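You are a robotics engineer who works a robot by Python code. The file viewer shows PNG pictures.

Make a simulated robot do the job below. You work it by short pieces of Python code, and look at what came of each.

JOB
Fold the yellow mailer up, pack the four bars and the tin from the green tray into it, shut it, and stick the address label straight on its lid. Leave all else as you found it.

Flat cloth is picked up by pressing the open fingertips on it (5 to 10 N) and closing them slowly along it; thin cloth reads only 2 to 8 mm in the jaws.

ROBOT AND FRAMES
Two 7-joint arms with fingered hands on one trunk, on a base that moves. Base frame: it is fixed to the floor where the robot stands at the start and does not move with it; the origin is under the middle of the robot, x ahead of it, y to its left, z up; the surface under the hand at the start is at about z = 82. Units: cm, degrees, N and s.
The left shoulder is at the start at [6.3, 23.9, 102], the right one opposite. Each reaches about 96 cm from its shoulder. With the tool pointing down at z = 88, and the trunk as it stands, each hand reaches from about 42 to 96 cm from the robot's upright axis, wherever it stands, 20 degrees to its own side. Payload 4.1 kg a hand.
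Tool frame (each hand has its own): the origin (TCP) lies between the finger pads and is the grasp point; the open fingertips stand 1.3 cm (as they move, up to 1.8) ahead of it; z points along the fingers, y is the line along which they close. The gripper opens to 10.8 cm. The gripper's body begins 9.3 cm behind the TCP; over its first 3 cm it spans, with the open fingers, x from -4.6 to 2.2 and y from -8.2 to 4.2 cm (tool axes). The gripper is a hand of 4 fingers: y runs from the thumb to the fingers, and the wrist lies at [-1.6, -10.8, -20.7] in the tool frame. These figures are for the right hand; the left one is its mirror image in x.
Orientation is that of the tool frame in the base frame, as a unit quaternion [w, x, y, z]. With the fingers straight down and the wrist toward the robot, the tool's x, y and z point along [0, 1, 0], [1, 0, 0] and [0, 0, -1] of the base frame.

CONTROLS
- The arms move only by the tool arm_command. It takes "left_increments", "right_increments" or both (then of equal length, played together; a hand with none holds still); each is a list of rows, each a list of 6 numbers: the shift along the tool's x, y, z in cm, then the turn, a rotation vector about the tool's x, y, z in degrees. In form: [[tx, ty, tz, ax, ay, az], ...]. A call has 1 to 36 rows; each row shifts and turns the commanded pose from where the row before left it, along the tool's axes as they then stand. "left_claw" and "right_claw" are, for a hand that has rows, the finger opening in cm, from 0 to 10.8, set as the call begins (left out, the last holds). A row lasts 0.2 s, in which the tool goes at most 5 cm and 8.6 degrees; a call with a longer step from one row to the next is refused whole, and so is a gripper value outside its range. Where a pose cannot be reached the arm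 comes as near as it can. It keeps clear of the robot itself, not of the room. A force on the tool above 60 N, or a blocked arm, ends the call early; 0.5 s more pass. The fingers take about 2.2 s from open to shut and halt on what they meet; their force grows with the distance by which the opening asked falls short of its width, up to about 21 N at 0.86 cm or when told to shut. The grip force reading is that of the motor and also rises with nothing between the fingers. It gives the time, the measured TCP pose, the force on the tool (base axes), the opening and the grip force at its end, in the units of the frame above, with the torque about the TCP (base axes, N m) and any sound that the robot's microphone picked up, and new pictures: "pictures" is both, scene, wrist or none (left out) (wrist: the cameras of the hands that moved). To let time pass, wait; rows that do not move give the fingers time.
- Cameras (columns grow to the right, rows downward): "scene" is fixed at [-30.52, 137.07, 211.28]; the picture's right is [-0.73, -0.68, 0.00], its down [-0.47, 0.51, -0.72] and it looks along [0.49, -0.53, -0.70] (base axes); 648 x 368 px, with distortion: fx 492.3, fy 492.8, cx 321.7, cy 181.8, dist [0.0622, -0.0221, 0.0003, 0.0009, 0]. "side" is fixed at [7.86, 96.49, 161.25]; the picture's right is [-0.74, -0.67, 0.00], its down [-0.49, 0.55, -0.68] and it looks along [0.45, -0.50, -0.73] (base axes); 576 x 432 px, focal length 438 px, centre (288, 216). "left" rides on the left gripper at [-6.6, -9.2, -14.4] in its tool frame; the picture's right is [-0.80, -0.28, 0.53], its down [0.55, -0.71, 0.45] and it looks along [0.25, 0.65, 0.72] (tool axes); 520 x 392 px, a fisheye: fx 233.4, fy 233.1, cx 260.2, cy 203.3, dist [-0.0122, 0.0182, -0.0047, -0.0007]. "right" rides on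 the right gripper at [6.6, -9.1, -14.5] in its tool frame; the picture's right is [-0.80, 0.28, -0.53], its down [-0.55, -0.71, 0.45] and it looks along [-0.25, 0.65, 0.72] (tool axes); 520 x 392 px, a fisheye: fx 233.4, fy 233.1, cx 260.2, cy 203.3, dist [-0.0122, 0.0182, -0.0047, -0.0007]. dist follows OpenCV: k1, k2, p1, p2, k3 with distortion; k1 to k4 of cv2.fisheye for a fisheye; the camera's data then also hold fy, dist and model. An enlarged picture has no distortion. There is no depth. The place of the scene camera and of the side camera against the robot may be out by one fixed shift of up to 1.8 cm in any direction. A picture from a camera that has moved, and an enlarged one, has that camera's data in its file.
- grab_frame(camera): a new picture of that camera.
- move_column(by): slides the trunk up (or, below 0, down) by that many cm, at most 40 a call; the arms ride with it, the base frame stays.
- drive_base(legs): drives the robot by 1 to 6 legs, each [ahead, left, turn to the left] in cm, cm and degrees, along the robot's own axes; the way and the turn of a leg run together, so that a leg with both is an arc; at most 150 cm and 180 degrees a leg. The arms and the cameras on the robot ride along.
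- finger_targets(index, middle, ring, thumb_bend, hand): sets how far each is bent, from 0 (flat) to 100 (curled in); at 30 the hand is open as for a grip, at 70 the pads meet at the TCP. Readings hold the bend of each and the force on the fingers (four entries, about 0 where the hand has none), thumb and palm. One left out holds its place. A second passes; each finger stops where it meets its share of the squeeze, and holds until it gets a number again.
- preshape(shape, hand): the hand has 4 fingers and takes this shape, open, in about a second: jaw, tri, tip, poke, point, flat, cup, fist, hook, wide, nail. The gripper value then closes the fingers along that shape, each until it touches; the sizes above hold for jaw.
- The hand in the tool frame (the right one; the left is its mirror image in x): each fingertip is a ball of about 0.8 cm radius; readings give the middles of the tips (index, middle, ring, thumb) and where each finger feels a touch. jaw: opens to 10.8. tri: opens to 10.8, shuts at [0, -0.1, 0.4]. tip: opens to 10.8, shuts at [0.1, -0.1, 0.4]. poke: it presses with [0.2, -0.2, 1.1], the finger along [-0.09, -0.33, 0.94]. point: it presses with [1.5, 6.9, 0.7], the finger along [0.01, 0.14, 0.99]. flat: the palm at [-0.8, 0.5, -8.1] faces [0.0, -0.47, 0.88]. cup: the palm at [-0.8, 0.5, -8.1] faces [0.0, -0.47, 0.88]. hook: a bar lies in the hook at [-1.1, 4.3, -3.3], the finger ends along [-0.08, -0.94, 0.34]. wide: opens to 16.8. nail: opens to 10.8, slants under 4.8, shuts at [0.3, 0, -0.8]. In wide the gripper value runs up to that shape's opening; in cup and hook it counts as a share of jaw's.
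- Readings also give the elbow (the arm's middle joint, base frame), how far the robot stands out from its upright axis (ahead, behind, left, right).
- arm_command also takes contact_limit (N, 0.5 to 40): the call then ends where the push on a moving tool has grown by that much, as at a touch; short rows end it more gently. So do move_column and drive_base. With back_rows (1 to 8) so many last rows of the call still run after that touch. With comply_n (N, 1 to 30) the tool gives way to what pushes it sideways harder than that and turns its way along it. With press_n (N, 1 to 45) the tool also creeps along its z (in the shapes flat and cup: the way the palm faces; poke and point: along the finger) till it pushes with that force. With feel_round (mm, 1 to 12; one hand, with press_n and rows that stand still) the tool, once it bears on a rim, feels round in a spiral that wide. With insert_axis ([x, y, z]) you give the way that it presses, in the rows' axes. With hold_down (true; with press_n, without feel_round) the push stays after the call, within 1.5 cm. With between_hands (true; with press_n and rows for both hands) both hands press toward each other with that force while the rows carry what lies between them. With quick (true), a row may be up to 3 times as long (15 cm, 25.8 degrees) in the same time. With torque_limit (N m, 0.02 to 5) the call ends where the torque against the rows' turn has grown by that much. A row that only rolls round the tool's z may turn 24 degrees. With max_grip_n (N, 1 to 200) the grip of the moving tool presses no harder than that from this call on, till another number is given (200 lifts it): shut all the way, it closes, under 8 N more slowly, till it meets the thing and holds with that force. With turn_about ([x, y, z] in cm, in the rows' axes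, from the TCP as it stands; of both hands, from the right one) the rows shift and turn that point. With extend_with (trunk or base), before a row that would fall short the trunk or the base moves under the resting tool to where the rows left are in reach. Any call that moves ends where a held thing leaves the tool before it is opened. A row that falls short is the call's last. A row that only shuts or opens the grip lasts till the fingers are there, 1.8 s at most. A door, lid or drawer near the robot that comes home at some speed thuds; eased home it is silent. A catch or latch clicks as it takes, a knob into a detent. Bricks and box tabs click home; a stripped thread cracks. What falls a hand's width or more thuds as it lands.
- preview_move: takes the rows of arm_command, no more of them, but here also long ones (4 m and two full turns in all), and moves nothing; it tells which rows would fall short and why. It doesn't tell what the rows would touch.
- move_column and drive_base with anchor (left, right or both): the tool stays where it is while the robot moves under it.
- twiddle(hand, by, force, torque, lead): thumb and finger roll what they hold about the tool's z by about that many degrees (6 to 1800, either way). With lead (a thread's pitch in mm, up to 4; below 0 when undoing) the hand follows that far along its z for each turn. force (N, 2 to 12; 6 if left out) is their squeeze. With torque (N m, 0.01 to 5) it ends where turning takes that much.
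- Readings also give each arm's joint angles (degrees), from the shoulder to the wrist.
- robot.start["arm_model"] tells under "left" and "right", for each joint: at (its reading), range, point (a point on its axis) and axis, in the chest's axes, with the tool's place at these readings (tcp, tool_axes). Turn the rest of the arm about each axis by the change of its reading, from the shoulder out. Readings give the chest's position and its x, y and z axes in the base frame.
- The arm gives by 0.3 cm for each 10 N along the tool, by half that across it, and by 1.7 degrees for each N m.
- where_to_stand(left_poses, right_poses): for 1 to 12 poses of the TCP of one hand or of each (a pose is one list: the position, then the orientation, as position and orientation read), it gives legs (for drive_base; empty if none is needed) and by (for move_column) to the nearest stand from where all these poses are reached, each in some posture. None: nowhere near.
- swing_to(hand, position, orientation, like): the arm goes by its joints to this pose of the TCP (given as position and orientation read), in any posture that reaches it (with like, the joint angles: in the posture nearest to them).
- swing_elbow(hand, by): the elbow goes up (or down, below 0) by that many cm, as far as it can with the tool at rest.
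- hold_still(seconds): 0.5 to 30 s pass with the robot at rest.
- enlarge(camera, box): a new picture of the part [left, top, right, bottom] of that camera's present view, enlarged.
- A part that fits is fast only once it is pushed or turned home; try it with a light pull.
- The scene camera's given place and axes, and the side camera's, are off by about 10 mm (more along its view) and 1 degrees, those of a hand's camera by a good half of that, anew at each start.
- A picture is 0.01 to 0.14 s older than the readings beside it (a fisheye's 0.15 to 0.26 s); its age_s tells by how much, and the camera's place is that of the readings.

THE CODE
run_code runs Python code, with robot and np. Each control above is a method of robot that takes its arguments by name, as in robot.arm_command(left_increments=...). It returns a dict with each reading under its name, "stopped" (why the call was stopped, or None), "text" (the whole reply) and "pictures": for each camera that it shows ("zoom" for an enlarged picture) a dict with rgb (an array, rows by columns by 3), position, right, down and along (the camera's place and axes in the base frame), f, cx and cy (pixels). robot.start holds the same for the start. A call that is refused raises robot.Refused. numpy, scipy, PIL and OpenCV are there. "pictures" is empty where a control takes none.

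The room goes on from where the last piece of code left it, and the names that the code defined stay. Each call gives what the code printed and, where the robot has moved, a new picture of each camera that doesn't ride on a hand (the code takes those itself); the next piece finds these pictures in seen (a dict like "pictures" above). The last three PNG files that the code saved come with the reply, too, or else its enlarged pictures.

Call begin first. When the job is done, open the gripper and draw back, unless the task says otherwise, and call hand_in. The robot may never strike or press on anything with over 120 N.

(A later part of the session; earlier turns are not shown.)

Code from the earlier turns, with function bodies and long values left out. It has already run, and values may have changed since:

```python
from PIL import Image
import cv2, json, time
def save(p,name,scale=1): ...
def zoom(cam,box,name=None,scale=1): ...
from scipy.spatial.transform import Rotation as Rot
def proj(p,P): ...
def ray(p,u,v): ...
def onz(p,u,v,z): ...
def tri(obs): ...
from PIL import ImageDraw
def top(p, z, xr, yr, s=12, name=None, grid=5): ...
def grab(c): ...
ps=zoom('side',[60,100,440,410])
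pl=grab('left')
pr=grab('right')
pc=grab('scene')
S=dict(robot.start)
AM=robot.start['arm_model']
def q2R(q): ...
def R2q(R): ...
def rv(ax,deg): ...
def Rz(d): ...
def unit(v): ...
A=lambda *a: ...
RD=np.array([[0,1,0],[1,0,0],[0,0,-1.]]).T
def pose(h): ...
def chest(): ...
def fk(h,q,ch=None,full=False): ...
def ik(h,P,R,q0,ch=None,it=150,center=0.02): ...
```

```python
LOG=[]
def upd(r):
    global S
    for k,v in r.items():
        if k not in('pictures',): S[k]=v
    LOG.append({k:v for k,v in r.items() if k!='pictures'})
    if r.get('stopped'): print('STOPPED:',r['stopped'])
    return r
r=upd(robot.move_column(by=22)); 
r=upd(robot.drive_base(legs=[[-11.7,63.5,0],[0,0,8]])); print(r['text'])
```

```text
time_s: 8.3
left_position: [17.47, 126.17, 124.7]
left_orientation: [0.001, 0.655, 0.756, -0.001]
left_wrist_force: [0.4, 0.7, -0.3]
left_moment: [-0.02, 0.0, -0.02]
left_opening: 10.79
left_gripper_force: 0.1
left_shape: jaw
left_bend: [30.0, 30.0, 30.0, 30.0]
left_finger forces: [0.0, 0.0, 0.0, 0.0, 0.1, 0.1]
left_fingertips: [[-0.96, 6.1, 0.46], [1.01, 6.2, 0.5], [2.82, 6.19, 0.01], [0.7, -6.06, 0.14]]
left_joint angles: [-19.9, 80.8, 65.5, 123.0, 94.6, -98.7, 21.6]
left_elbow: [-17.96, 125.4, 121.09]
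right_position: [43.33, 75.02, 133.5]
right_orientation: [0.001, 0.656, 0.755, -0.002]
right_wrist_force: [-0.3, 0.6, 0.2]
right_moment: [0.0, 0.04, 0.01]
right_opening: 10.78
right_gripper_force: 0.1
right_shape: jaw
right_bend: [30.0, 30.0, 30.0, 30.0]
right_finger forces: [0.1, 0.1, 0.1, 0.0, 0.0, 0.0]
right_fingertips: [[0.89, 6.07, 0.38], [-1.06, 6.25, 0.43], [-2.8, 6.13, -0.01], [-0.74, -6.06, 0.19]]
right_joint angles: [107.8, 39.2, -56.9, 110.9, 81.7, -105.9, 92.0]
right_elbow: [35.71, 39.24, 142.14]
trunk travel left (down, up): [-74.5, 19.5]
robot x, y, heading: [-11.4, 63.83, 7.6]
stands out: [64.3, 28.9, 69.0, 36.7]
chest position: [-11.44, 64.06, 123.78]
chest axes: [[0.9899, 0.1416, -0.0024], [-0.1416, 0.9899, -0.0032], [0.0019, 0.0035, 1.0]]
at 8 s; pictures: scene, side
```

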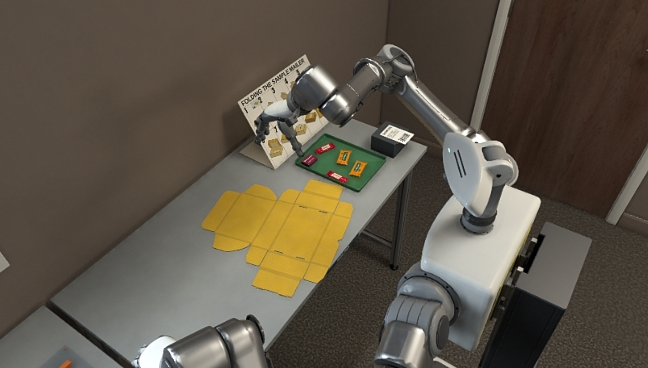

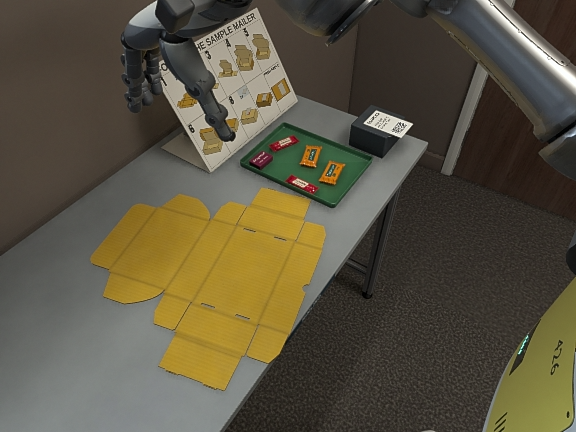

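```python
REF={'side':grab('side'),'scene':grab('scene'),'sidez':zoom('side',[60,100,440,410]),'blank':zoom('side',[80,175,340,400]),'tray':zoom('side',[235,95,425,215])}
def tips(h): return np.array(S[h+'_fingertips'],float)
def shape(h,s): return upd(robot.preshape(shape=s,hand=h))
def fing(h,i=None,m=None,r=None,t=None):
    kw={k:v for k,v in dict(index=i,middle=m,ring=r,thumb_bend=t).items() if v is not None}
    return upd(robot.finger_targets(hand=h,**kw))
ims=[]
for s in ['nail','point','poke','flat','hook','tip']:
    shape('right',s); print(s,S['right_bend'],S['right_opening'],tips('right').tolist())
    ims.append(zoom('side',[100,0,290,150])['rgb'])
Image.fromarray(np.vstack([np.hstack(ims[:3]),np.hstack(ims[3:])]).astype('uint8')).save('a.png')
shape('right','jaw')
for b in [0,10,20,30,45,60,70,85,100]:
    fing('right',b,b,b,min(b,30)); print(b,S['right_bend'],tips('right').tolist())
fing('right',0,0,0,30)
for b in [45,60,70,85,100]:
    fing('right',t=b); print('t',b,S['right_bend'],tips('right')[3].tolist())
shape('right','jaw');
```

```text
nail [31.0, 92.0, 93.0, 31.0] 9.98 [[0.11, 6.1, 0.3], [-1.05, -0.38, -4.88], [-2.71, -0.79, -5.58], [-0.74, -6.06, 0.19]]
point [27.0, 96.0, 96.0, 96.0] 0.0 [[1.48, 6.82, -0.09], [-1.04, -0.91, -5.52], [-2.65, -1.12, -6.23], [1.11, 3.59, -2.87]]
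poke [70.0, 92.0, 93.0, 100.0] 0.0 [[0.21, 0.4, 0.37], [-0.99, -0.46, -4.81], [-2.63, -0.84, -5.72], [0.71, -0.01, -4.27]]
flat [4.0, 4.0, 5.0, 73.0] 10.37 [[1.22, 10.01, -2.2], [-1.04, 10.78, -1.46], [-3.49, 10.0, -2.03], [1.3, 5.16, -2.67]]
hook [43.0, 48.0, 55.0, 78.0] 4.0 [[0.83, 5.14, -1.3], [-1.06, 4.33, -0.92], [-3.0, 3.63, -1.56], [1.18, 4.36, -2.09]]
tip [32.0, 91.0, 92.0, 29.0] 10.09 [[0.02, 5.98, 0.47], [-0.91, -0.27, -4.76], [-2.72, -0.71, -5.49], [-0.69, -5.35, 0.43]]
0 [11.0, 2.0, 0.0, 5.0] [[1.14, 8.86, -1.21], [-1.22, 11.22, -1.89], [-3.56, 10.48, -2.62], [-1.02, -8.08, -0.64]]
10 [9.0, 10.0, 10.0, 19.0] [[1.06, 9.12, -1.45], [-1.1, 9.91, -0.8], [-3.19, 9.32, -1.44], [-0.94, -7.55, -0.39]]
20 [21.0, 20.0, 20.0, 13.0] [[0.98, 7.47, -0.21], [-1.0, 8.04, 0.13], [-2.99, 7.79, -0.51], [-0.8, -6.96, -0.09]]
30 [30.0, 30.0, 30.0, 33.0] [[0.74, 6.02, 0.33], [-1.04, 6.24, 0.47], [-2.79, 6.14, 0.0], [-0.69, -6.09, 0.23]]
45 [29.0, 45.0, 45.0, 32.0] [[1.02, 6.35, 0.3], [-0.96, 4.15, 0.4], [-2.76, 4.2, 0.01], [-0.69, -6.09, 0.23]]
60 [55.0, 60.0, 60.0, 32.0] [[0.93, 2.51, 0.68], [-0.95, 2.17, 0.39], [-2.79, 2.21, -0.01], [-0.69, -6.09, 0.23]]
70 [69.0, 70.0, 70.0, 33.0] [[0.86, 0.89, 0.37], [-0.95, 0.82, 0.43], [-2.72, 0.9, -0.03], [-0.69, -6.09, 0.23]]
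85 [76.0, 79.0, 79.0, 33.0] [[0.64, -0.67, -0.63], [-1.15, -1.23, -1.41], [-2.69, -1.36, -1.59], [-0.69, -6.09, 0.23]]
100 [83.0, 89.0, 89.0, 20.0] [[0.38, -1.72, -2.25], [-1.11, -2.28, -3.86], [-2.44, -2.62, -4.26], [-0.69, -6.09, 0.23]]
t 45 [28.0, 37.0, 40.0, 44.0] [-0.37, -4.21, 0.3]
t 60 [0.0, 7.0, 7.0, 37.0] [-0.05, -2.18, 0.3]
t 70 [0.0, 0.0, 0.0, 76.0] [0.26, -0.29, 0.01]
t 85 [0.0, 0.0, 0.0, 91.0] [0.54, 1.15, -0.56]
t 100 [0.0, 0.0, 0.0, 100.0] [1.24, 3.79, -3.49]
at 37 s; pictures: scene, side, a.png
```

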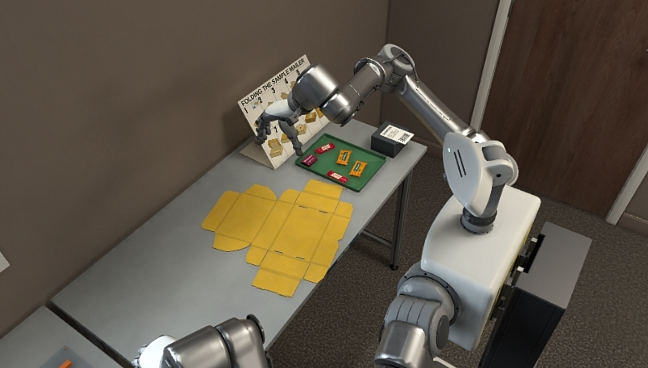

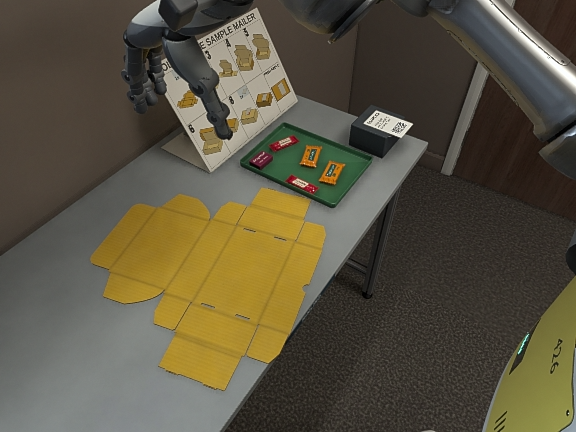

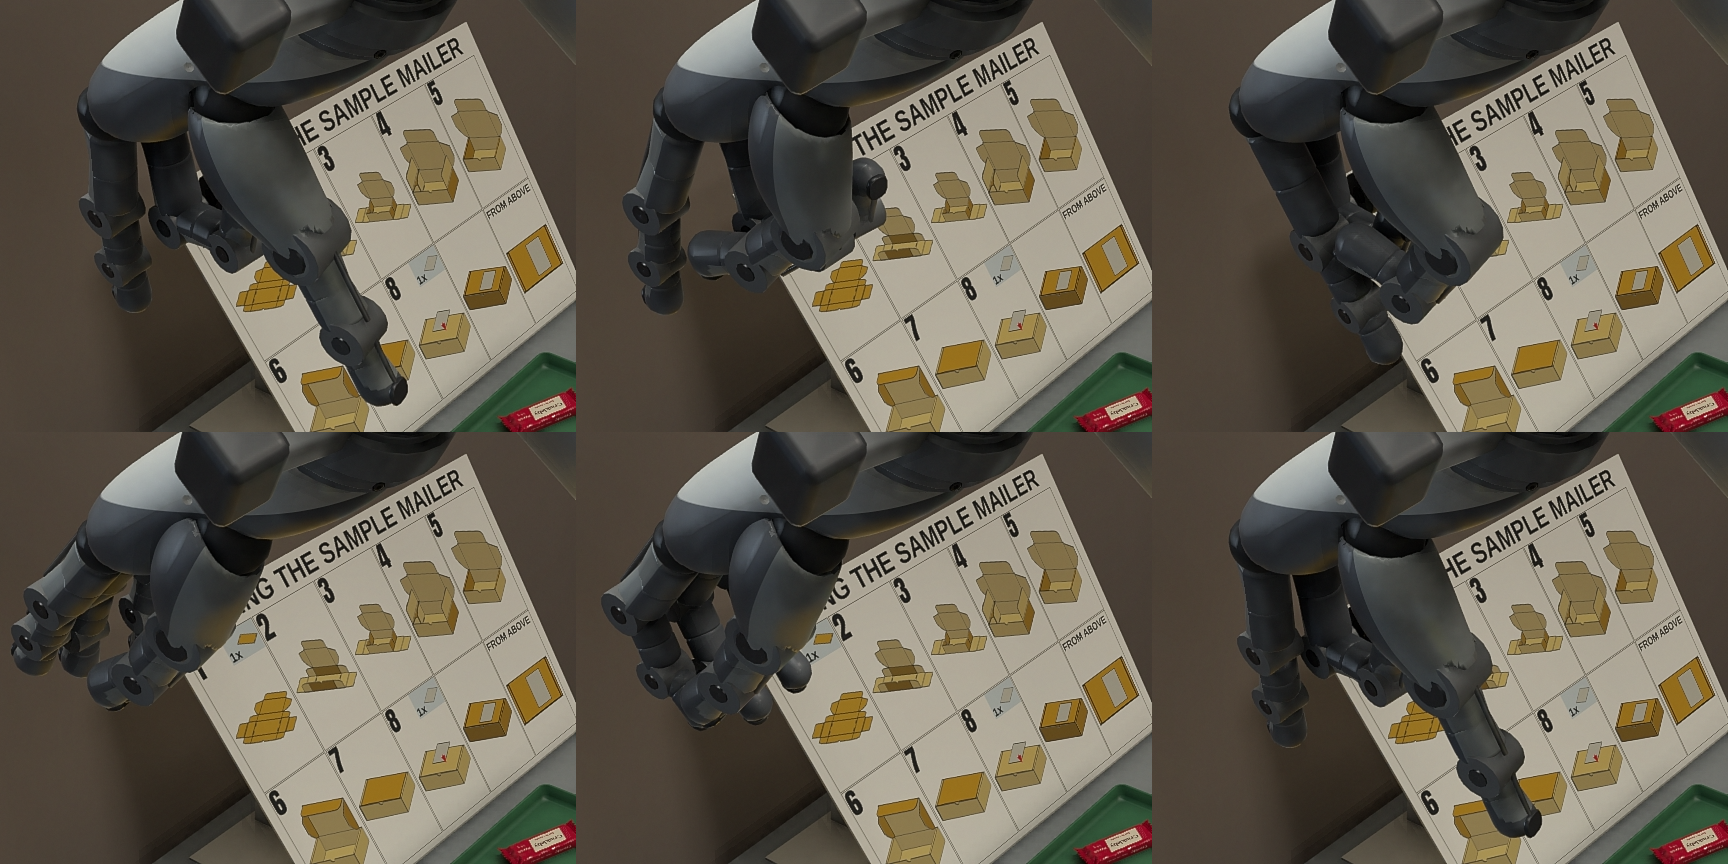

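```python
HD=8.1
O=A(33.5,70,0); RT=Rz(HD)
def W(u,v,z): return O+RT@A(u,v,0)+A(0,0,z)
def toT(P): return RT.T@(np.asarray(P)-O)
CMD={h:pose(h) for h in['left','right']}
def sync(h=None):
    for k in ([h] if h else ['left','right']): CMD[k]=pose(k)
def interp(a,b,t):
    return a[0]+(b[0]-a[0])*t, a[1]@Rot.from_rotvec(Rot.from_matrix(a[1].T@b[1]).as_rotvec()*t).as_matrix()
def dist(a,b): return np.linalg.norm(b[0]-a[0]), np.degrees(Rot.from_matrix(a[1].T@b[1]).magnitude())
def dense(paths,v,w):
    hs=list(paths); n=len(paths[hs[0]]); out={h:[] for h in hs}; cur={h:CMD[h] for h in hs}
    for i in range(n):
        k=1
        for h in hs:
            d,a=dist(cur[h],paths[h][i]); k=max(k,int(np.ceil(d/v-1e-6)),int(np.ceil(a/w-1e-6)))
        for h in hs:
            out[h]+= [interp(cur[h],paths[h][i],(j+1)/k) for j in range(k)]; cur[h]=paths[h][i]
    return out
def torows(start,ps):
    rows=[]; c=start
    for p in ps:
        rows.append([float(x) for x in np.r_[c[1].T@(p[0]-c[0]),np.degrees(Rot.from_matrix(c[1].T@p[1]).as_rotvec())]]); c=p
    return rows
def run(paths,v=3.0,w=6.0,claw=None,verbose=False,**kw):
    D=dense(paths,v,w); hs=list(D); n=len(D[hs[0]]); r=None
    for i in range(0,n,36):
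        a=dict(kw)
        for h in hs:
            a[h+'_increments']=torows(CMD[h],D[h][i:i+36])
            if claw is not None: a[h+'_claw']=claw[h] if isinstance(claw,dict) else claw
        r=upd(robot.arm_command(**a))
        extra=[l for l in r['text'].split('\n') if l.split(':')[0] not in robot.start]
        if extra: print('  >>',extra)
        if r['stopped'] or any(k in kw for k in('press_n','comply_n')):
            for h in hs: sync(h)
            if r['stopped']: return r
        else:
            for h in hs:
                CMD[h]=D[h][min(i+35,n-1)]
                d,an=dist(CMD[h],pose(h))
                if d>0.5 or an>2.5: print('  off',h,round(d,2),round(an,1),S[h+'_wrist_force'])
                if d>1.5 or an>6:
                    sync(h); r['stopped']='short'; return r
    return r
def go(h,P,R=None,**kw):
    return run({h:[(np.asarray(P,float),CMD[h][1] if R is None else R)]},**kw)
def preview(paths):
    D=dense(paths,50,60); return robot.preview_move(**{h+'_increments':torows(CMD[h],D[h]) for h in D})['text']
def st(h):
    P,R=pose(h); print(h,'uvz',np.round(toT(P),2),'err',np.round(toT(P)-toT(CMD[h][0]),2),'F',np.round(RT.T@S[h+'_wrist_force'],1),'ff',S[h+'_finger forces'],'q',np.round(S[h+'_joint angles']).astype(int).tolist())
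def ori(yaw=0,pitch=0,roll=0):
    # tool-down; yaw about z (table frame), pitch>0 swings fingers forward (tool y up), roll about the forward axis
    return RT@Rz(yaw)@rv([1,0,0],roll)@rv([0,1,0],-pitch)@RD
def bestik(h,P,R,ch=None,n=8,seed=0):
    rg=np.array(AM[h]['range']); rs=np.random.RandomState(seed); out=[]
    for k in range(n):
        q0=S[h+'_joint angles'] if k==0 else rg[:,0]+(0.15+0.7*rs.rand(7))*(rg[:,1]-rg[:,0])
        q,e,a,m=ik(h,P,R,q0,ch)
        if e<0.2 and a<1:
            if not any(np.abs(q-o[0]).max()<12 for o in out): out.append((q,m,toT(fk(h,q,ch,True)[2][3])))
    return out
for h,sg in [('right',-1),('left',1)]:
  for yaw,pit in [(0,0),(-45*sg,0),(-90*sg,0),(0,-30),(-90*sg,-30),(0,40)]:
    print(h,yaw,pit)
    for q,m,e in bestik(h,W(15,12*sg,85),ori(yaw,pit),n=5): print('    ',np.round(q).astype(int),round(m),np.round(e))
```

```text
right 0 0
     [ 52  46 -78 116  22 -77  89] 28 [ -9. -45. 109.]
     [ 22  12 -31 110   0 -91  39] 24 [-21. -29.  90.]
right 45 0
     [ 50  53 -72 113  43 -47  35] 31 [-11. -48. 111.]
     [  73   56 -105  111   31  -28   63] 33 [ -6. -47. 122.]
right 90 0
     [ 54  48 -62  99  93 -55 -40] 45 [ -8. -46. 112.]
     [  78   50 -111   81  -30   33   92] 36 [ -4. -43. 123.]
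     [ 97 -22 138  97 117  94  24] 1 [ -5.  -1. 121.]
right 0 -30
     [ 68  44 -82 100  69 -73  73] 42 [ -3. -41. 117.]
     [  73   42  -84   77  -99   67 -129] 43 [ -2. -39. 119.]
     [ 78  44 -96 100  74 -63  77] 44 [ -2. -40. 122.]
     [ 58  40 -67  99  62 -84  68] 31 [ -5. -41. 111.]
right 90 -30
     [ 69  40 -80  98  78 -71 -18] 44 [ -2. -39. 116.]
     [ 80  39 -97  74 -80  58 137] 35 [ -0. -36. 122.]
right 0 40
     [ 24  37 -67 107 -43 -67  94] 37 [-22. -43.  95.]
     [  7  21 -43 105 -48 -51  72] 39 [-31. -35.  88.]
     [ -1   6 -29 105 -47 -39  52] 29 [-36. -26.  85.]
left 0 0
     [ 44  42 -67 115  19 -81  80] 29 [-11.  44. 104.]
     [ 55  47 -81 116  23 -75  92] 28 [ -8.  45. 111.]
     [ 22  12 -31 110  -1 -91  39] 24 [-21.  29.  90.]
left -45 0
     [ 39  45 -55 112  44 -58  23] 32 [-14.  47. 104.]
     [  73   56 -105  111   31  -28   63] 33 [ -6.  47. 122.]
left -90 0
     [ 47  44 -52  99  87 -64 -40] 45 [-10.  45. 107.]
     [  78   50 -111   81  -29   33   92] 36 [ -3.  43. 123.]
     [ 97 -22 139  97 117  94  24] 1 [ -5.   1. 121.]
left 0 -30
     [  73   42  -84   76  -99   67 -129] 43 [ -2.  39. 119.]
     [ 78  44 -96 100  75 -63  77] 44 [ -2.  40. 122.]
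     [ 58  40 -67  99  62 -84  68] 31 [ -5.  41. 111.]
left -90 -30
     [ 63  38 -72  97  74 -78 -20] 37 [ -3.  39. 113.]
     [ 80  39 -97  73 -80  59 137] 35 [ -0.  36. 122.]
left 0 40
     [  7  20 -42 105 -48 -50  71] 39 [-31.  35.  88.]
     [ 29  39 -73 107 -42 -71  99] 37 [-19.  44.  97.]
     [ -1   6 -30 105 -47 -39  53] 29 [-36.  26.  85.]
at 37 s; pictures: none, as the robot has not moved
```

```python
def swing(h,P,R,like=None):
    kw=dict(hand=h,position=[float(x) for x in P],orientation=R2q(R))
    if like is not None: kw['like']=[float(x) for x in like]
    r=upd(robot.swing_to(**kw)); sync(h); return r
QN=[52,46,-78,116,22,-77,89]
go('right',W(15,-22,112),ori(0,0)); st('right')
q,e,a,m=ik('left',W(12,35,114),ori(0,0),QN); print(q,e,a,m)
r=swing('left',W(12,35,114),ori(0,0),q); st('left'); print(S['chest position'],S['left_elbow'])
```

```text
>> ["right joints allow a turn about the tool's z of: [100.0, -230.0]"]
right uvz [ 14.87 -22.02 111.8 ] err [-0.13 -0.02 -0.2 ] F [ 0.2 -0.1 -0.4] ff [0.0, 0.0, 0.0, 0.1, 0.0, 0.0] q [78, 74, -69, 132, 60, -78, 80]
[ 65.86505933  92.32685575 -57.34090574 131.71415595  68.88541603
 -67.34898418  63.26223095] 8.574230628814734e-05 0.0005315568029192763 12.285844050605391
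left uvz [ 12.09  34.91 114.06] err [0. 0. 0.] F [ 0.5  0.  -0.2] ff [0.0, 0.0, 0.1, 0.1, 0.1, 0.0] q [65, 92, -55, 132, 70, -69, 63]
[-11.19, 63.68, 123.66] [0.61, 125.41, 132.05]
at 44 s; pictures: scene, side
```

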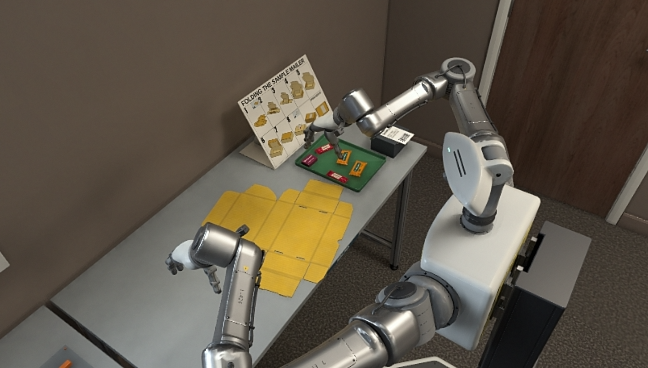

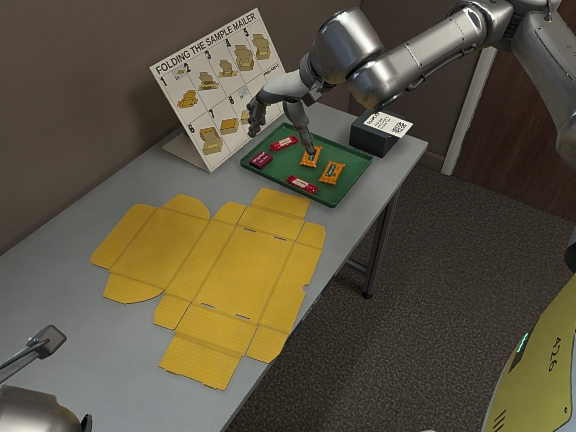

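```python
def run_quiet_patch():
    pass
_old_print=print
import builtins
def run(paths,v=3.0,w=6.0,claw=None,**kw):
    D=dense(paths,v,w); hs=list(D); n=len(D[hs[0]]); r=None
    for i in range(0,n,36):
        a=dict(kw)
        for h in hs:
            a[h+'_increments']=torows(CMD[h],D[h][i:i+36])
            if claw is not None: a[h+'_claw']=claw[h] if isinstance(claw,dict) else claw
        r=upd(robot.arm_command(**a))
        extra=[l for l in r['text'].split('\n') if l.split(':')[0] not in robot.start and 'joints allow' not in l and not l.lower().startswith('stopped')]
        if extra: print('  >>',extra)
        if r['stopped'] or any(k in kw for k in('press_n','comply_n')):
            for h in hs: sync(h)
            if r['stopped']: return r
        else:
            for h in hs:
                CMD[h]=D[h][min(i+35,n-1)]
                d,an=dist(CMD[h],pose(h))
                if d>0.5 or an>2.5: print('  off',h,round(d,2),round(an,1),S[h+'_wrist_force'])
                if d>1.5 or an>6:
                    sync(h); r['stopped']='short'; return r
    return r
def wait(s=0.5): return upd(robot.hold_still(seconds=s))
def wshot(h):
    wait(0.5); p=grab(h); p['tcp']=pose(h); p['cam']=h; return p
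CAL=[]
for (u,v,z,y,pi,ro) in [(15,-25,105,0,-20,0),(10,-22,98,10,-30,0),(22,-25,100,45,-25,0),(25,-15,104,80,-30,0),(8,-12,105,20,-15,10),(5,-8,97,-10,-25,0),(14,-28,110,20,-30,0)]:
    r=go('right',W(u,v,z),ori(y,pi,ro)); 
    if r['stopped']: break
    CAL.append(wshot('right')); st('right')
Image.fromarray(np.vstack([np.hstack([c['rgb'] for c in CAL[:3]]),np.hstack([c['rgb'] for c in CAL[3:6]])]).astype('uint8')).save('a.png')
```

```text
right uvz [ 14.98 -25.04 104.95] err [-0.02 -0.04 -0.05] F [-0.7 -0.7 -0.9] ff [0.0, 0.0, 0.0, 0.1, 0.0, 0.1] q [76, 70, -70, 118, 78, -79, 66]
right uvz [  9.95 -22.15  98.02] err [-0.05 -0.15  0.02] F [0.2 0.7 0.2] ff [0.0, 0.1, 0.1, 0.0, 0.1, 0.0] q [72, 65, -74, 120, 80, -78, 60]
right uvz [ 21.99 -24.8  100.01] err [-0.01  0.2   0.01] F [ 0.3  0.1 -1.2] ff [0.0, 0.0, 0.1, 0.1, 0.0, 0.0] q [75, 57, -71, 94, 88, -74, 7]
right uvz [ 24.96 -14.85 103.92] err [-0.04  0.15 -0.08] F [-0.1  0.1  0.1] ff [0.1, 0.1, 0.0, 0.0, 0.0, 0.0] q [84, 41, -71, 80, 94, -85, -24]
right uvz [  7.74 -11.9  105.08] err [-0.26  0.1   0.08] F [-0.8  0.1  0.4] ff [0.0, 0.0, 0.0, 0.0, 0.1, 0.1] q [72, 64, -66, 132, 75, -70, 67]
right uvz [ 4.91 -8.   97.17] err [-0.09 -0.    0.17] F [-0.1  0.4  0.2] ff [0.0, 0.1, 0.0, 0.0, 0.0, 0.0] q [73, 49, -75, 129, 69, -89, 104]
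right uvz [ 13.9  -28.22 110.04] err [-0.1  -0.22  0.04] F [ 0.2 -0.1  1.1] ff [0.0, 0.0, 0.1, 0.1, 0.0, 0.0] q [80, 70, -66, 109, 95, -87, 37]
at 60 s; pictures: scene, side, a.png
```

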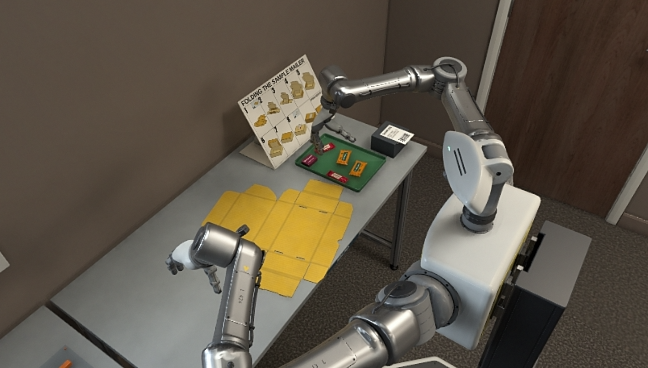

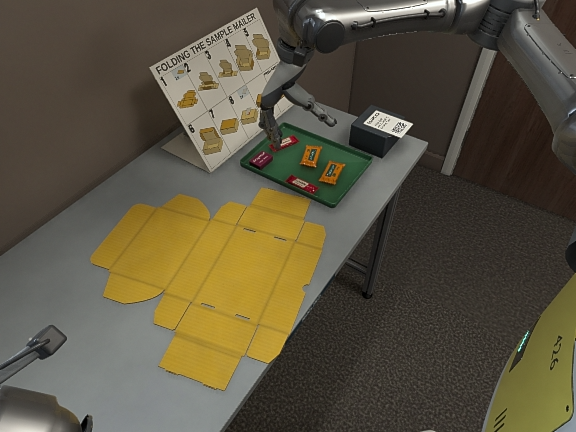

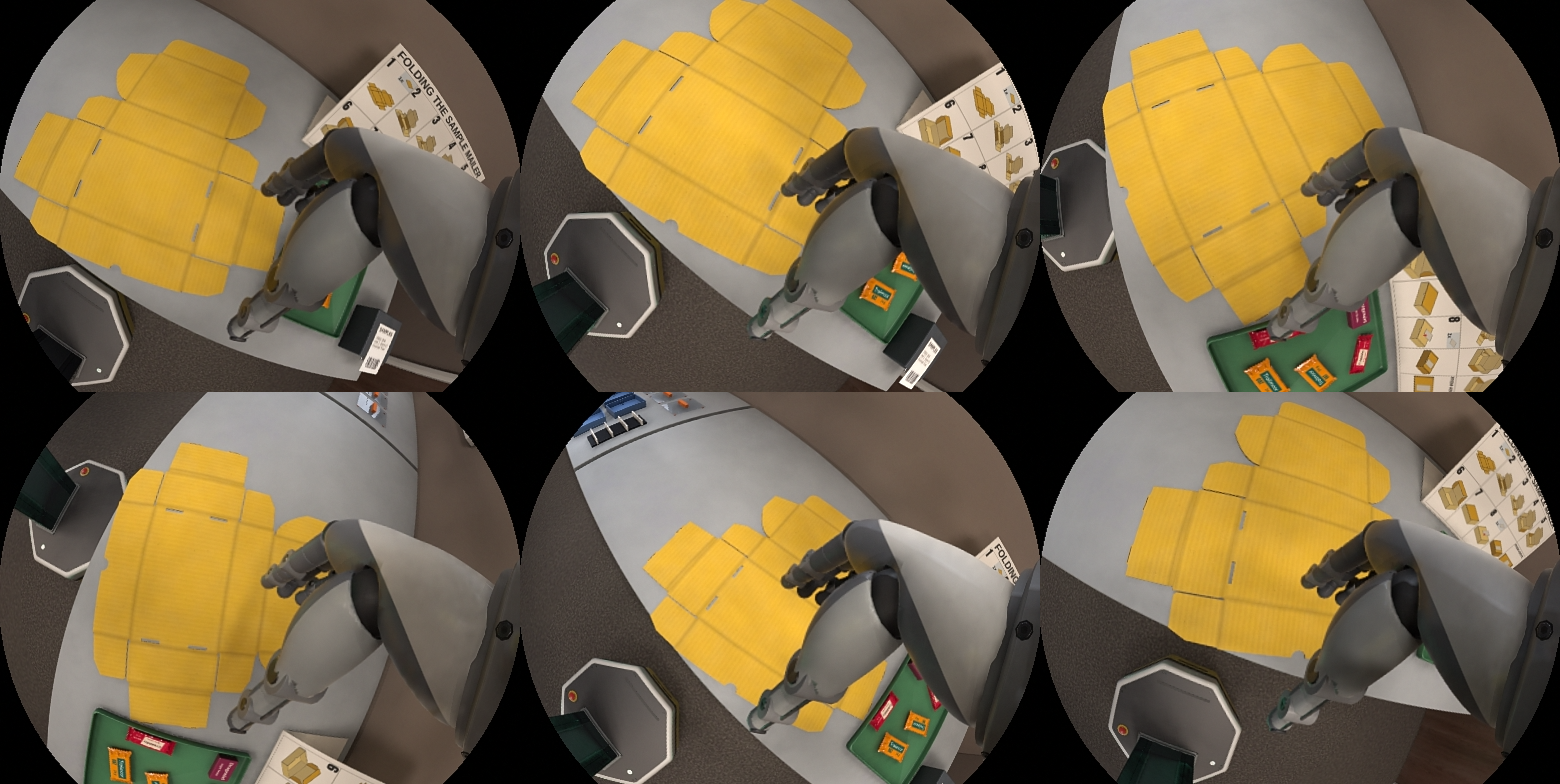

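```python
n0=len(CAL)
for (u,v,z,y,pi,ro) in [(12,10,108,0,-20,0),(8,5,98,-10,-30,0),(18,5,100,-45,-25,0),(22,0,104,-80,-30,0),(8,0,105,-20,-15,-10),(5,-3,97,10,-25,0),(14,8,110,-20,-30,0)]:
    r=go('left',W(u,v,z),ori(y,pi,ro)); 
    if r['stopped']: break
    CAL.append(wshot('left')); st('left')
C2=CAL[n0:]
Image.fromarray(np.vstack([np.hstack([c['rgb'] for c in C2[:3]]),np.hstack([c['rgb'] for c in C2[3:6]])]).astype('uint8')).save('a.png')
# reference rectified picture
def topT(p,z,ur,vr,s=12,name=None,grid=5,frame=None):
    us=ur[1]-np.arange(int((ur[1]-ur[0])*s))/s; vs=vr[1]-np.arange(int((vr[1]-vr[0])*s))/s
    Vg,Ug=np.meshgrid(vs,us); o,Rr=(O,RT) if frame is None else frame
    P=np.stack([Ug,Vg,np.full_like(Ug,z)],-1)@Rr.T+o
    uv=proj(p,P).astype('float32')
    im=cv2.remap(np.asarray(p['rgb']).astype('uint8'),uv[...,0],uv[...,1],cv2.INTER_CUBIC)
    if name:
        I=Image.fromarray(im); D=ImageDraw.Draw(I)
        if grid:
            for x in np.arange(np.ceil(ur[0]/grid)*grid,ur[1],grid):
                D.text((2,(ur[1]-x)*s-5),'%g'%x,fill=(255,0,0))
                for y in np.arange(np.ceil(vr[0]/grid)*grid,vr[1],grid):
                    a=(vr[1]-y)*s; b=(ur[1]-x)*s
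                    D.line([a-3,b,a+3,b],fill=(0,0,255)); D.line([a,b-3,a,b+3],fill=(0,0,255))
            for y in np.arange(np.ceil(vr[0]/grid)*grid,vr[1],grid):
                D.text(((vr[1]-y)*s-5,2),'%g'%y,fill=(255,0,0))
        I.save(name)
    return im
_=topT(CAL[6],82.7,(-5,60),(-45,25),16,'b.png')
_=topT(C2[-1],82.7,(-5,60),(-45,25),16,'c.png')
```

```text
left uvz [ 11.81  10.21 107.75] err [-0.19  0.21 -0.25] F [-0.2 -0.8  0.7] ff [0.1, 0.0, 0.1, 0.0, 0.1, 0.0] q [78, 52, -64, 122, 76, -93, 84]
left uvz [ 8.11  5.07 97.85] err [ 0.11  0.07 -0.15] F [ 0.2 -0.7 -0.5] ff [0.1, 0.0, 0.1, 0.0, 0.0, 0.0] q [74, 43, -71, 117, 75, -88, 78]
left uvz [18.09  5.16 99.82] err [ 0.09  0.16 -0.18] F [-0.6 -0.  -0.4] ff [0.0, 0.0, 0.1, 0.0, 0.0, 0.1] q [78, 39, -70, 98, 79, -80, 30]
left uvz [ 21.98   0.15 104.05] err [-0.02  0.15  0.05] F [ 0.4 -0.7 -0.2] ff [0.0, 0.1, 0.0, 0.1, 0.0, 0.1] q [86, 26, -68, 78, 89, -87, -12]
left uvz [  7.84   0.14 104.79] err [-0.16  0.14 -0.21] F [0.4 0.1 0.5] ff [0.1, 0.0, 0.0, 0.0, 0.1, 0.0] q [73, 44, -64, 126, 67, -81, 77]
left uvz [ 4.95 -2.87 96.94] err [-0.05  0.13 -0.06] F [ 0.2 -0.   0.7] ff [0.0, 0.0, 0.0, 0.0, 0.1, 0.1] q [74, 32, -71, 120, 68, -97, 110]
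left uvz [ 13.98   8.17 109.84] err [-0.02  0.17 -0.16] F [-0.7  0.5 -0.4] ff [0.0, 0.0, 0.0, 0.0, 0.0, 0.1] q [82, 45, -61, 106, 88, -96, 57]
at 79 s; pictures: scene, side, a.png, b.png, c.png
```

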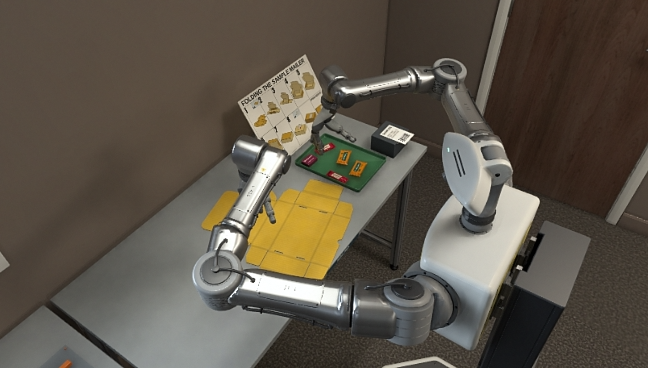

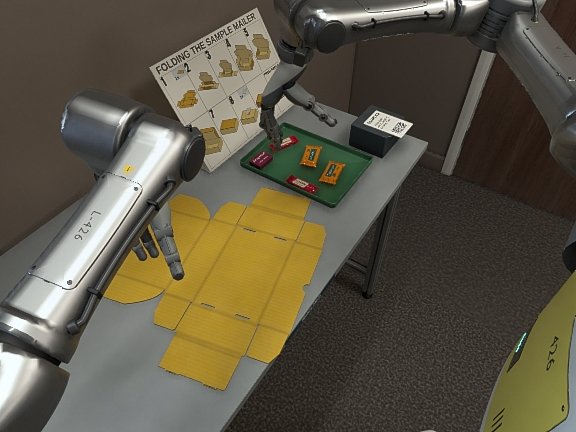

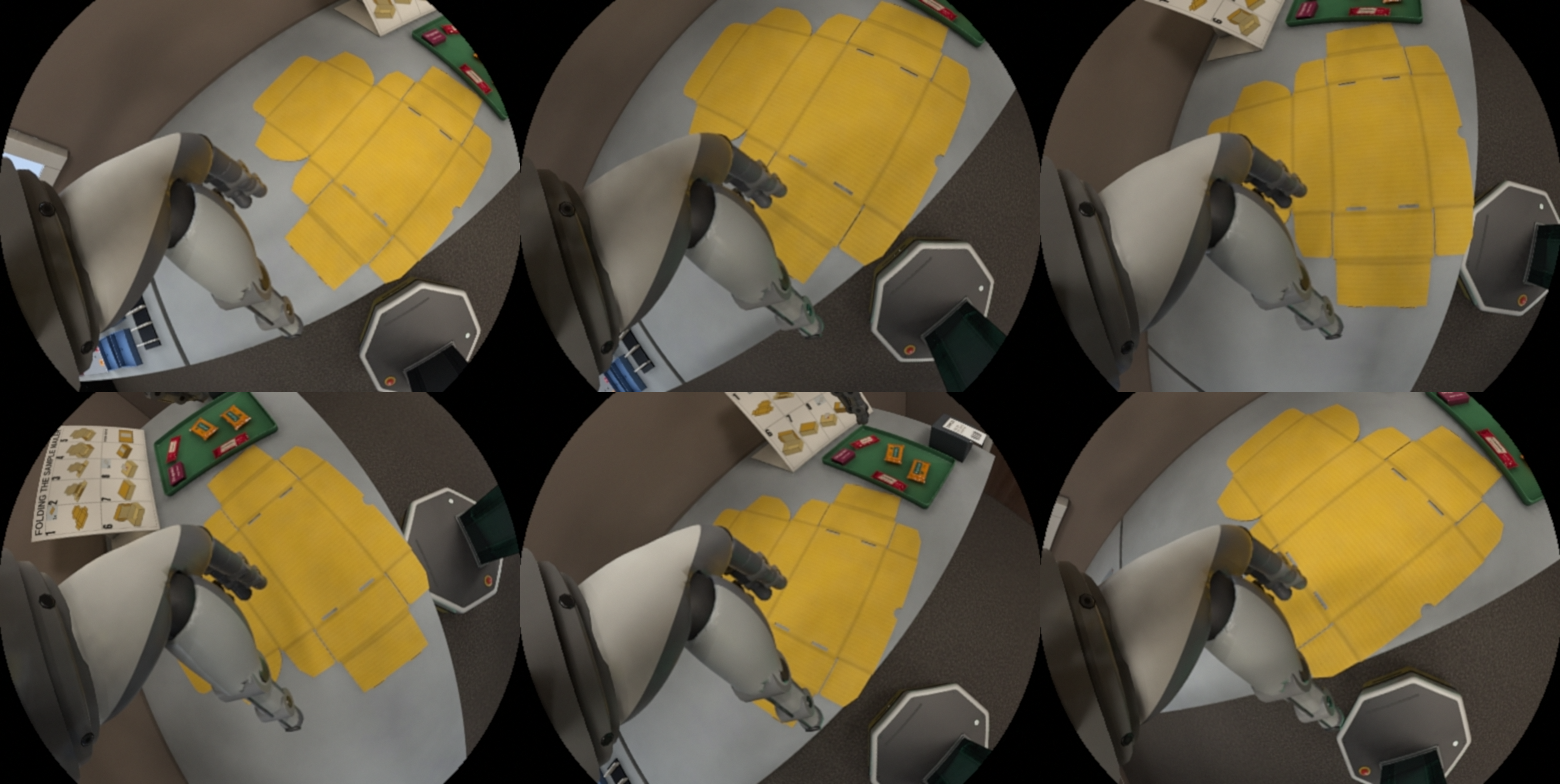

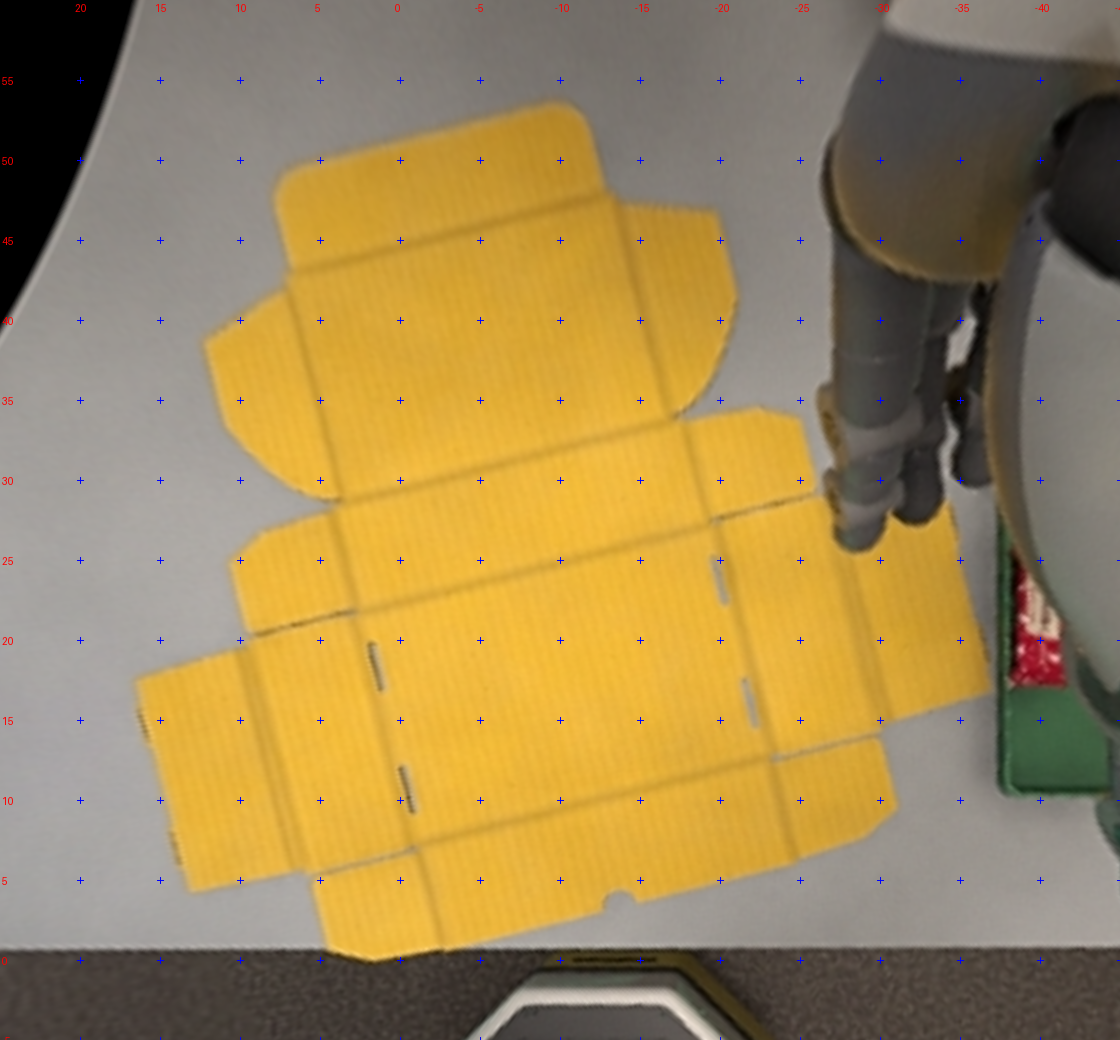

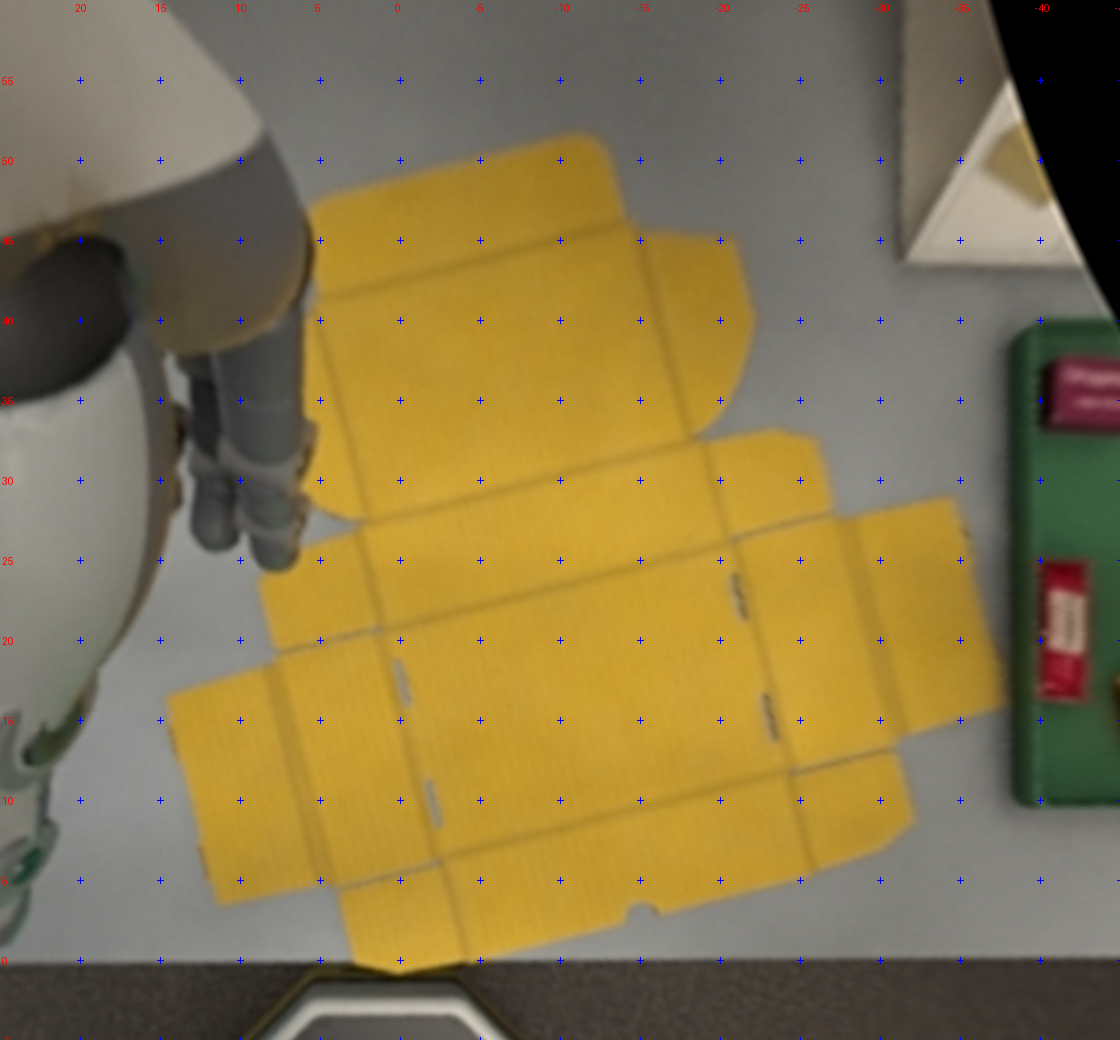

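```python
from scipy.optimize import least_squares
FP=[(375,666),(406,789),(719,580),(750,703),(620,897),(136,681),(190,891),(204,343),(718,212),(801,418),(230,560),(897,805),(326,948),(989,690),(247,637),(413,849),(773,761),(711,521),(355,611),(341,498),(680,417),(288,280),(612,195),(882,736),(310,875),(570,105),(280,178)]
def feat(im):
    im=im.astype('float32'); return ((im[...,0]+im[...,1])/2-im[...,2])/(im.sum(-1)/3+20)
def camR(p): return np.stack([p['right'],p['down'],p['along']],1)
COR={c:np.zeros(6) for c in['left','right','side','scene']}
BASE={'side':camR(REF['side']),'scene':camR(REF['scene'])}
def fix(p,cam=None,x=None):
    cam=cam or p['cam']; x=COR[cam] if x is None else x
    q=dict(p); 
    if 'raw' in p: pos,Rc=p['raw']
    else: pos,Rc=np.array(p['position'],float),camR(p)
    q['raw']=(pos,Rc); q['cam']=cam
    B=BASE[cam] if cam in BASE else p['tcp'][1]
    Rn=Rot.from_rotvec(B@np.radians(x[3:])).as_matrix()@Rc
    q['position']=pos+B@x[:3]; q['right'],q['down'],q['along']=Rn.T
    return q
for k,c in [('side','side'),('scene','scene'),('sidez','side'),('blank','side'),('tray','side')]: REF[k]['cam']=c
scz=zoom('scene',[190,150,400,305]); scz['cam']='scene'
VIEWS=CAL+[REF['blank'],REF['sidez'],REF['scene']]
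ZB=82.7
for itr in range(3):
    s=16
    refp=fix(CAL[6]); ref=feat(topT(refp,ZB,(-5,60),(-45,25),s))
    if itr==0:
        P0=np.array([W(60-y/16,25-x/16,82.7) for x,y in FP]); uv0=proj(refp,P0)
    Pr=np.array([toT(onz(refp,a,b,ZB)) for a,b in uv0]); px=np.round(np.stack([(25-Pr[:,1])*s,(60-Pr[:,0])*s],1)).astype(int)
    obs=[]
    for vi,p in enumerate(VIEWS):
        q=fix(p); im=feat(topT(q,ZB,(-12,67),(-52,32),s)); h=28; sr=(90 if p['cam']=='scene' else 50) if itr==0 else 14
        for j,(x,y) in enumerate(px):
            t=ref[y-h:y+h+1,x-h:x+h+1]; X=x+7*s; Y=y+7*s
            w=im[Y-h-sr:Y+h+sr+1,X-h-sr:X+h+sr+1]
            m=cv2.matchTemplate(w,t,cv2.TM_CCOEFF_NORMED); _,mx,_,(a,b)=cv2.minMaxLoc(m)
            if mx<0.85 or a in(0,2*sr) or b in(0,2*sr): continue
            da=(m[b,a-1]-m[b,a+1])/(2*(m[b,a-1]-2*m[b,a]+m[b,a+1])); db=(m[b-1,a]-m[b+1,a])/(2*(m[b-1,a]-2*m[b,a]+m[b+1,a]))
            uv=proj(q,W(60-(y+b+db-sr)/s,25-(x+a+da-sr)/s,ZB))
            if 0<uv[0]<q['rgb'].shape[1] and 0<uv[1]<q['rgb'].shape[0]: obs.append((vi,j,uv))
    cams=['left','right','side','scene']
    byv={vi:(np.array([o[1] for o in obs if o[0]==vi],int),np.array([o[2] for o in obs if o[0]==vi])) for vi in range(len(VIEWS))}
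    def res(x):
        P=x[24:].reshape(-1,3); out=[]
        for vi,(js,uv) in byv.items():
            if len(js)==0: continue
            p=VIEWS[vi]; k=cams.index(p['cam']); q=fix(p,x=x[6*k:6*k+6])
            out.append(((proj(q,P[js])-uv)*(233/p['f'] if p['cam'] in('left','right') else 500/p['f'])).ravel())
        out.append(x[:24]*np.tile([0.3]*3+[0.4]*3,4)*0.7); out.append((P[:,2]-np.median(P[:4,2]))*0.7)
        return np.concatenate(out)
    x0=np.r_[np.concatenate([COR[c] for c in cams]),np.array([W(a,b,ZB) for a,b,_ in Pr]).ravel()]
    so=least_squares(res,x0,loss='soft_l1',f_scale=0.5,max_nfev=40)
    for k,c in enumerate(cams): COR[c]=so.x[6*k:6*k+6].copy()
    PB=so.x[24:].reshape(-1,3); ZB=float(np.median(PB[:,2]))
    print(len(obs),[len(b[0]) for b in byv.values()],'med res',np.median(np.abs(res(so.x))),'ZB',ZB)
    for c in cams: print(c,np.round(COR[c],2))
for f_,P in zip(FP,PB): print(f_,np.round(toT(P),2))
```

```text
389 [27, 23, 24, 24, 18, 18, 27, 27, 24, 24, 22, 18, 21, 26, 23, 26, 17] med res 0.1935386295167404 ZB 82.01217775368933
left [ 1.06  0.42 -0.18  0.09  0.04  0.23]
right [-0.78  0.44  0.62  0.73  0.32  0.01]
side [-0.01 -0.14 -1.27 -0.65  0.07  0.01]
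scene [-1.18 -1.59 -1.68  0.09 -0.19  0.98]
382 [26, 22, 23, 21, 18, 18, 27, 27, 24, 23, 22, 17, 20, 26, 23, 26, 19] med res 0.18345047043808282 ZB 82.03427336015501
left [ 1.05  0.42 -0.21  0.11  0.06  0.21]
right [-0.75  0.46  0.59  0.75  0.27  0.02]
side [-0.03 -0.13 -1.29 -0.64  0.07 -0.  ]
scene [-1.05 -1.76 -1.78  0.04 -0.23  1.02]
382 [26, 22, 23, 21, 18, 18, 27, 27, 24, 23, 22, 17, 20, 26, 23, 26, 19] med res 0.1882057656837833 ZB 82.04705214896563
left [ 1.05  0.42 -0.23  0.12  0.07  0.21]
right [-0.75  0.47  0.58  0.77  0.27  0.02]
side [ 0.01 -0.21 -1.31 -0.68  0.05 -0.  ]
scene [-1.05 -1.84 -1.8   0.02 -0.23  1.01]
(375, 666) [18.11  0.8  82.01]
(406, 789) [10.43 -1.11 82.1 ]
(719, 580) [ 23.46 -20.73  81.91]
(750, 703) [ 15.77 -22.61  81.97]
(620, 897) [  3.66 -14.45  82.13]
(136, 681) [17.17 15.55 82.14]
(190, 891) [ 4.07 12.32 82.2 ]
(204, 343) [38.15 11.16 81.96]
(718, 212) [ 46.15 -20.7   81.86]
(801, 418) [ 33.45 -25.86  82.06]
(230, 560) [24.66  9.67 82.08]
(897, 805) [  9.36 -31.77  82.11]
(326, 948) [ 0.64  3.89 82.29]
(989, 690) [ 16.58 -37.58  82.05]
(247, 637) [19.89  8.72 82.05]
(413, 849) [ 6.72 -1.53 82.15]
(773, 761) [ 12.15 -24.03  82.06]
(711, 521) [ 27.06 -20.23  82.  ]
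(355, 611) [21.54  1.92 82.06]
(341, 498) [28.57  2.88 81.92]
(680, 417) [ 33.63 -18.34  81.79]
(288, 280) [42.05  5.97 81.86]
(612, 195) [ 47.27 -14.16  81.81]
(882, 736) [ 13.67 -30.88  82.02]
(310, 875) [ 5.08  4.84 82.18]
(570, 105) [ 52.7  -11.61  81.86]
(280, 178) [48.28  6.37 81.91]
at 79 s; pictures: 102_zoom.png
```

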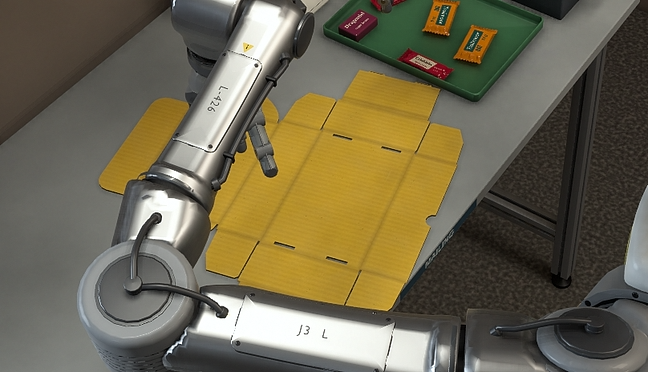

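```python
def shot(c,box=None):
    p=zoom(c,box) if box is not None else grab(c)
    p['cam']=c
    if c in('left','right'): p['tcp']=pose(c)
    return fix(p)
def boxfor(cam,pts,pad=6):
    q=fix(REF[cam]) if cam in REF else shot(cam)
    uv=proj(q,np.array(pts)); H,Wd=q['rgb'].shape[:2]
    b=[max(0,uv[:,0].min()-pad),max(0,uv[:,1].min()-pad),min(Wd,uv[:,0].max()+pad),min(H,uv[:,1].max()+pad)]
    return [int(x) for x in b]
BF=[W(16.94,-10.91,0),RT@Rz(13.96)]
def Bw(a,b,z,F=None):
    F=F or BF; return F[0]+F[1]@A(a,b,0)+A(0,0,z)
go('left',W(10,38,112),ori(0,-20))
p=shot('side',boxfor('side',[Bw(a,b,82) for a in(-15,16) for b in(-1,27)])); _=topT(p,82.05,(-16,17),(-3,28),32,'a.png',1,BF)
p=shot('side',boxfor('side',[Bw(a,b,82) for a in(7,36) for b in(-1,20)])); _=topT(p,82.0,(6,37),(-3,22),32,'b.png',1,BF)
p=shot('side',boxfor('side',[Bw(a,b,82) for a in(-15,16) for b in(1,-27)])); _=topT(p,82.05,(-16,17),(-28,3),32,'c.png',1,BF)
```

```text
at 82 s; pictures: scene, side, a.png, b.png, c.png
```

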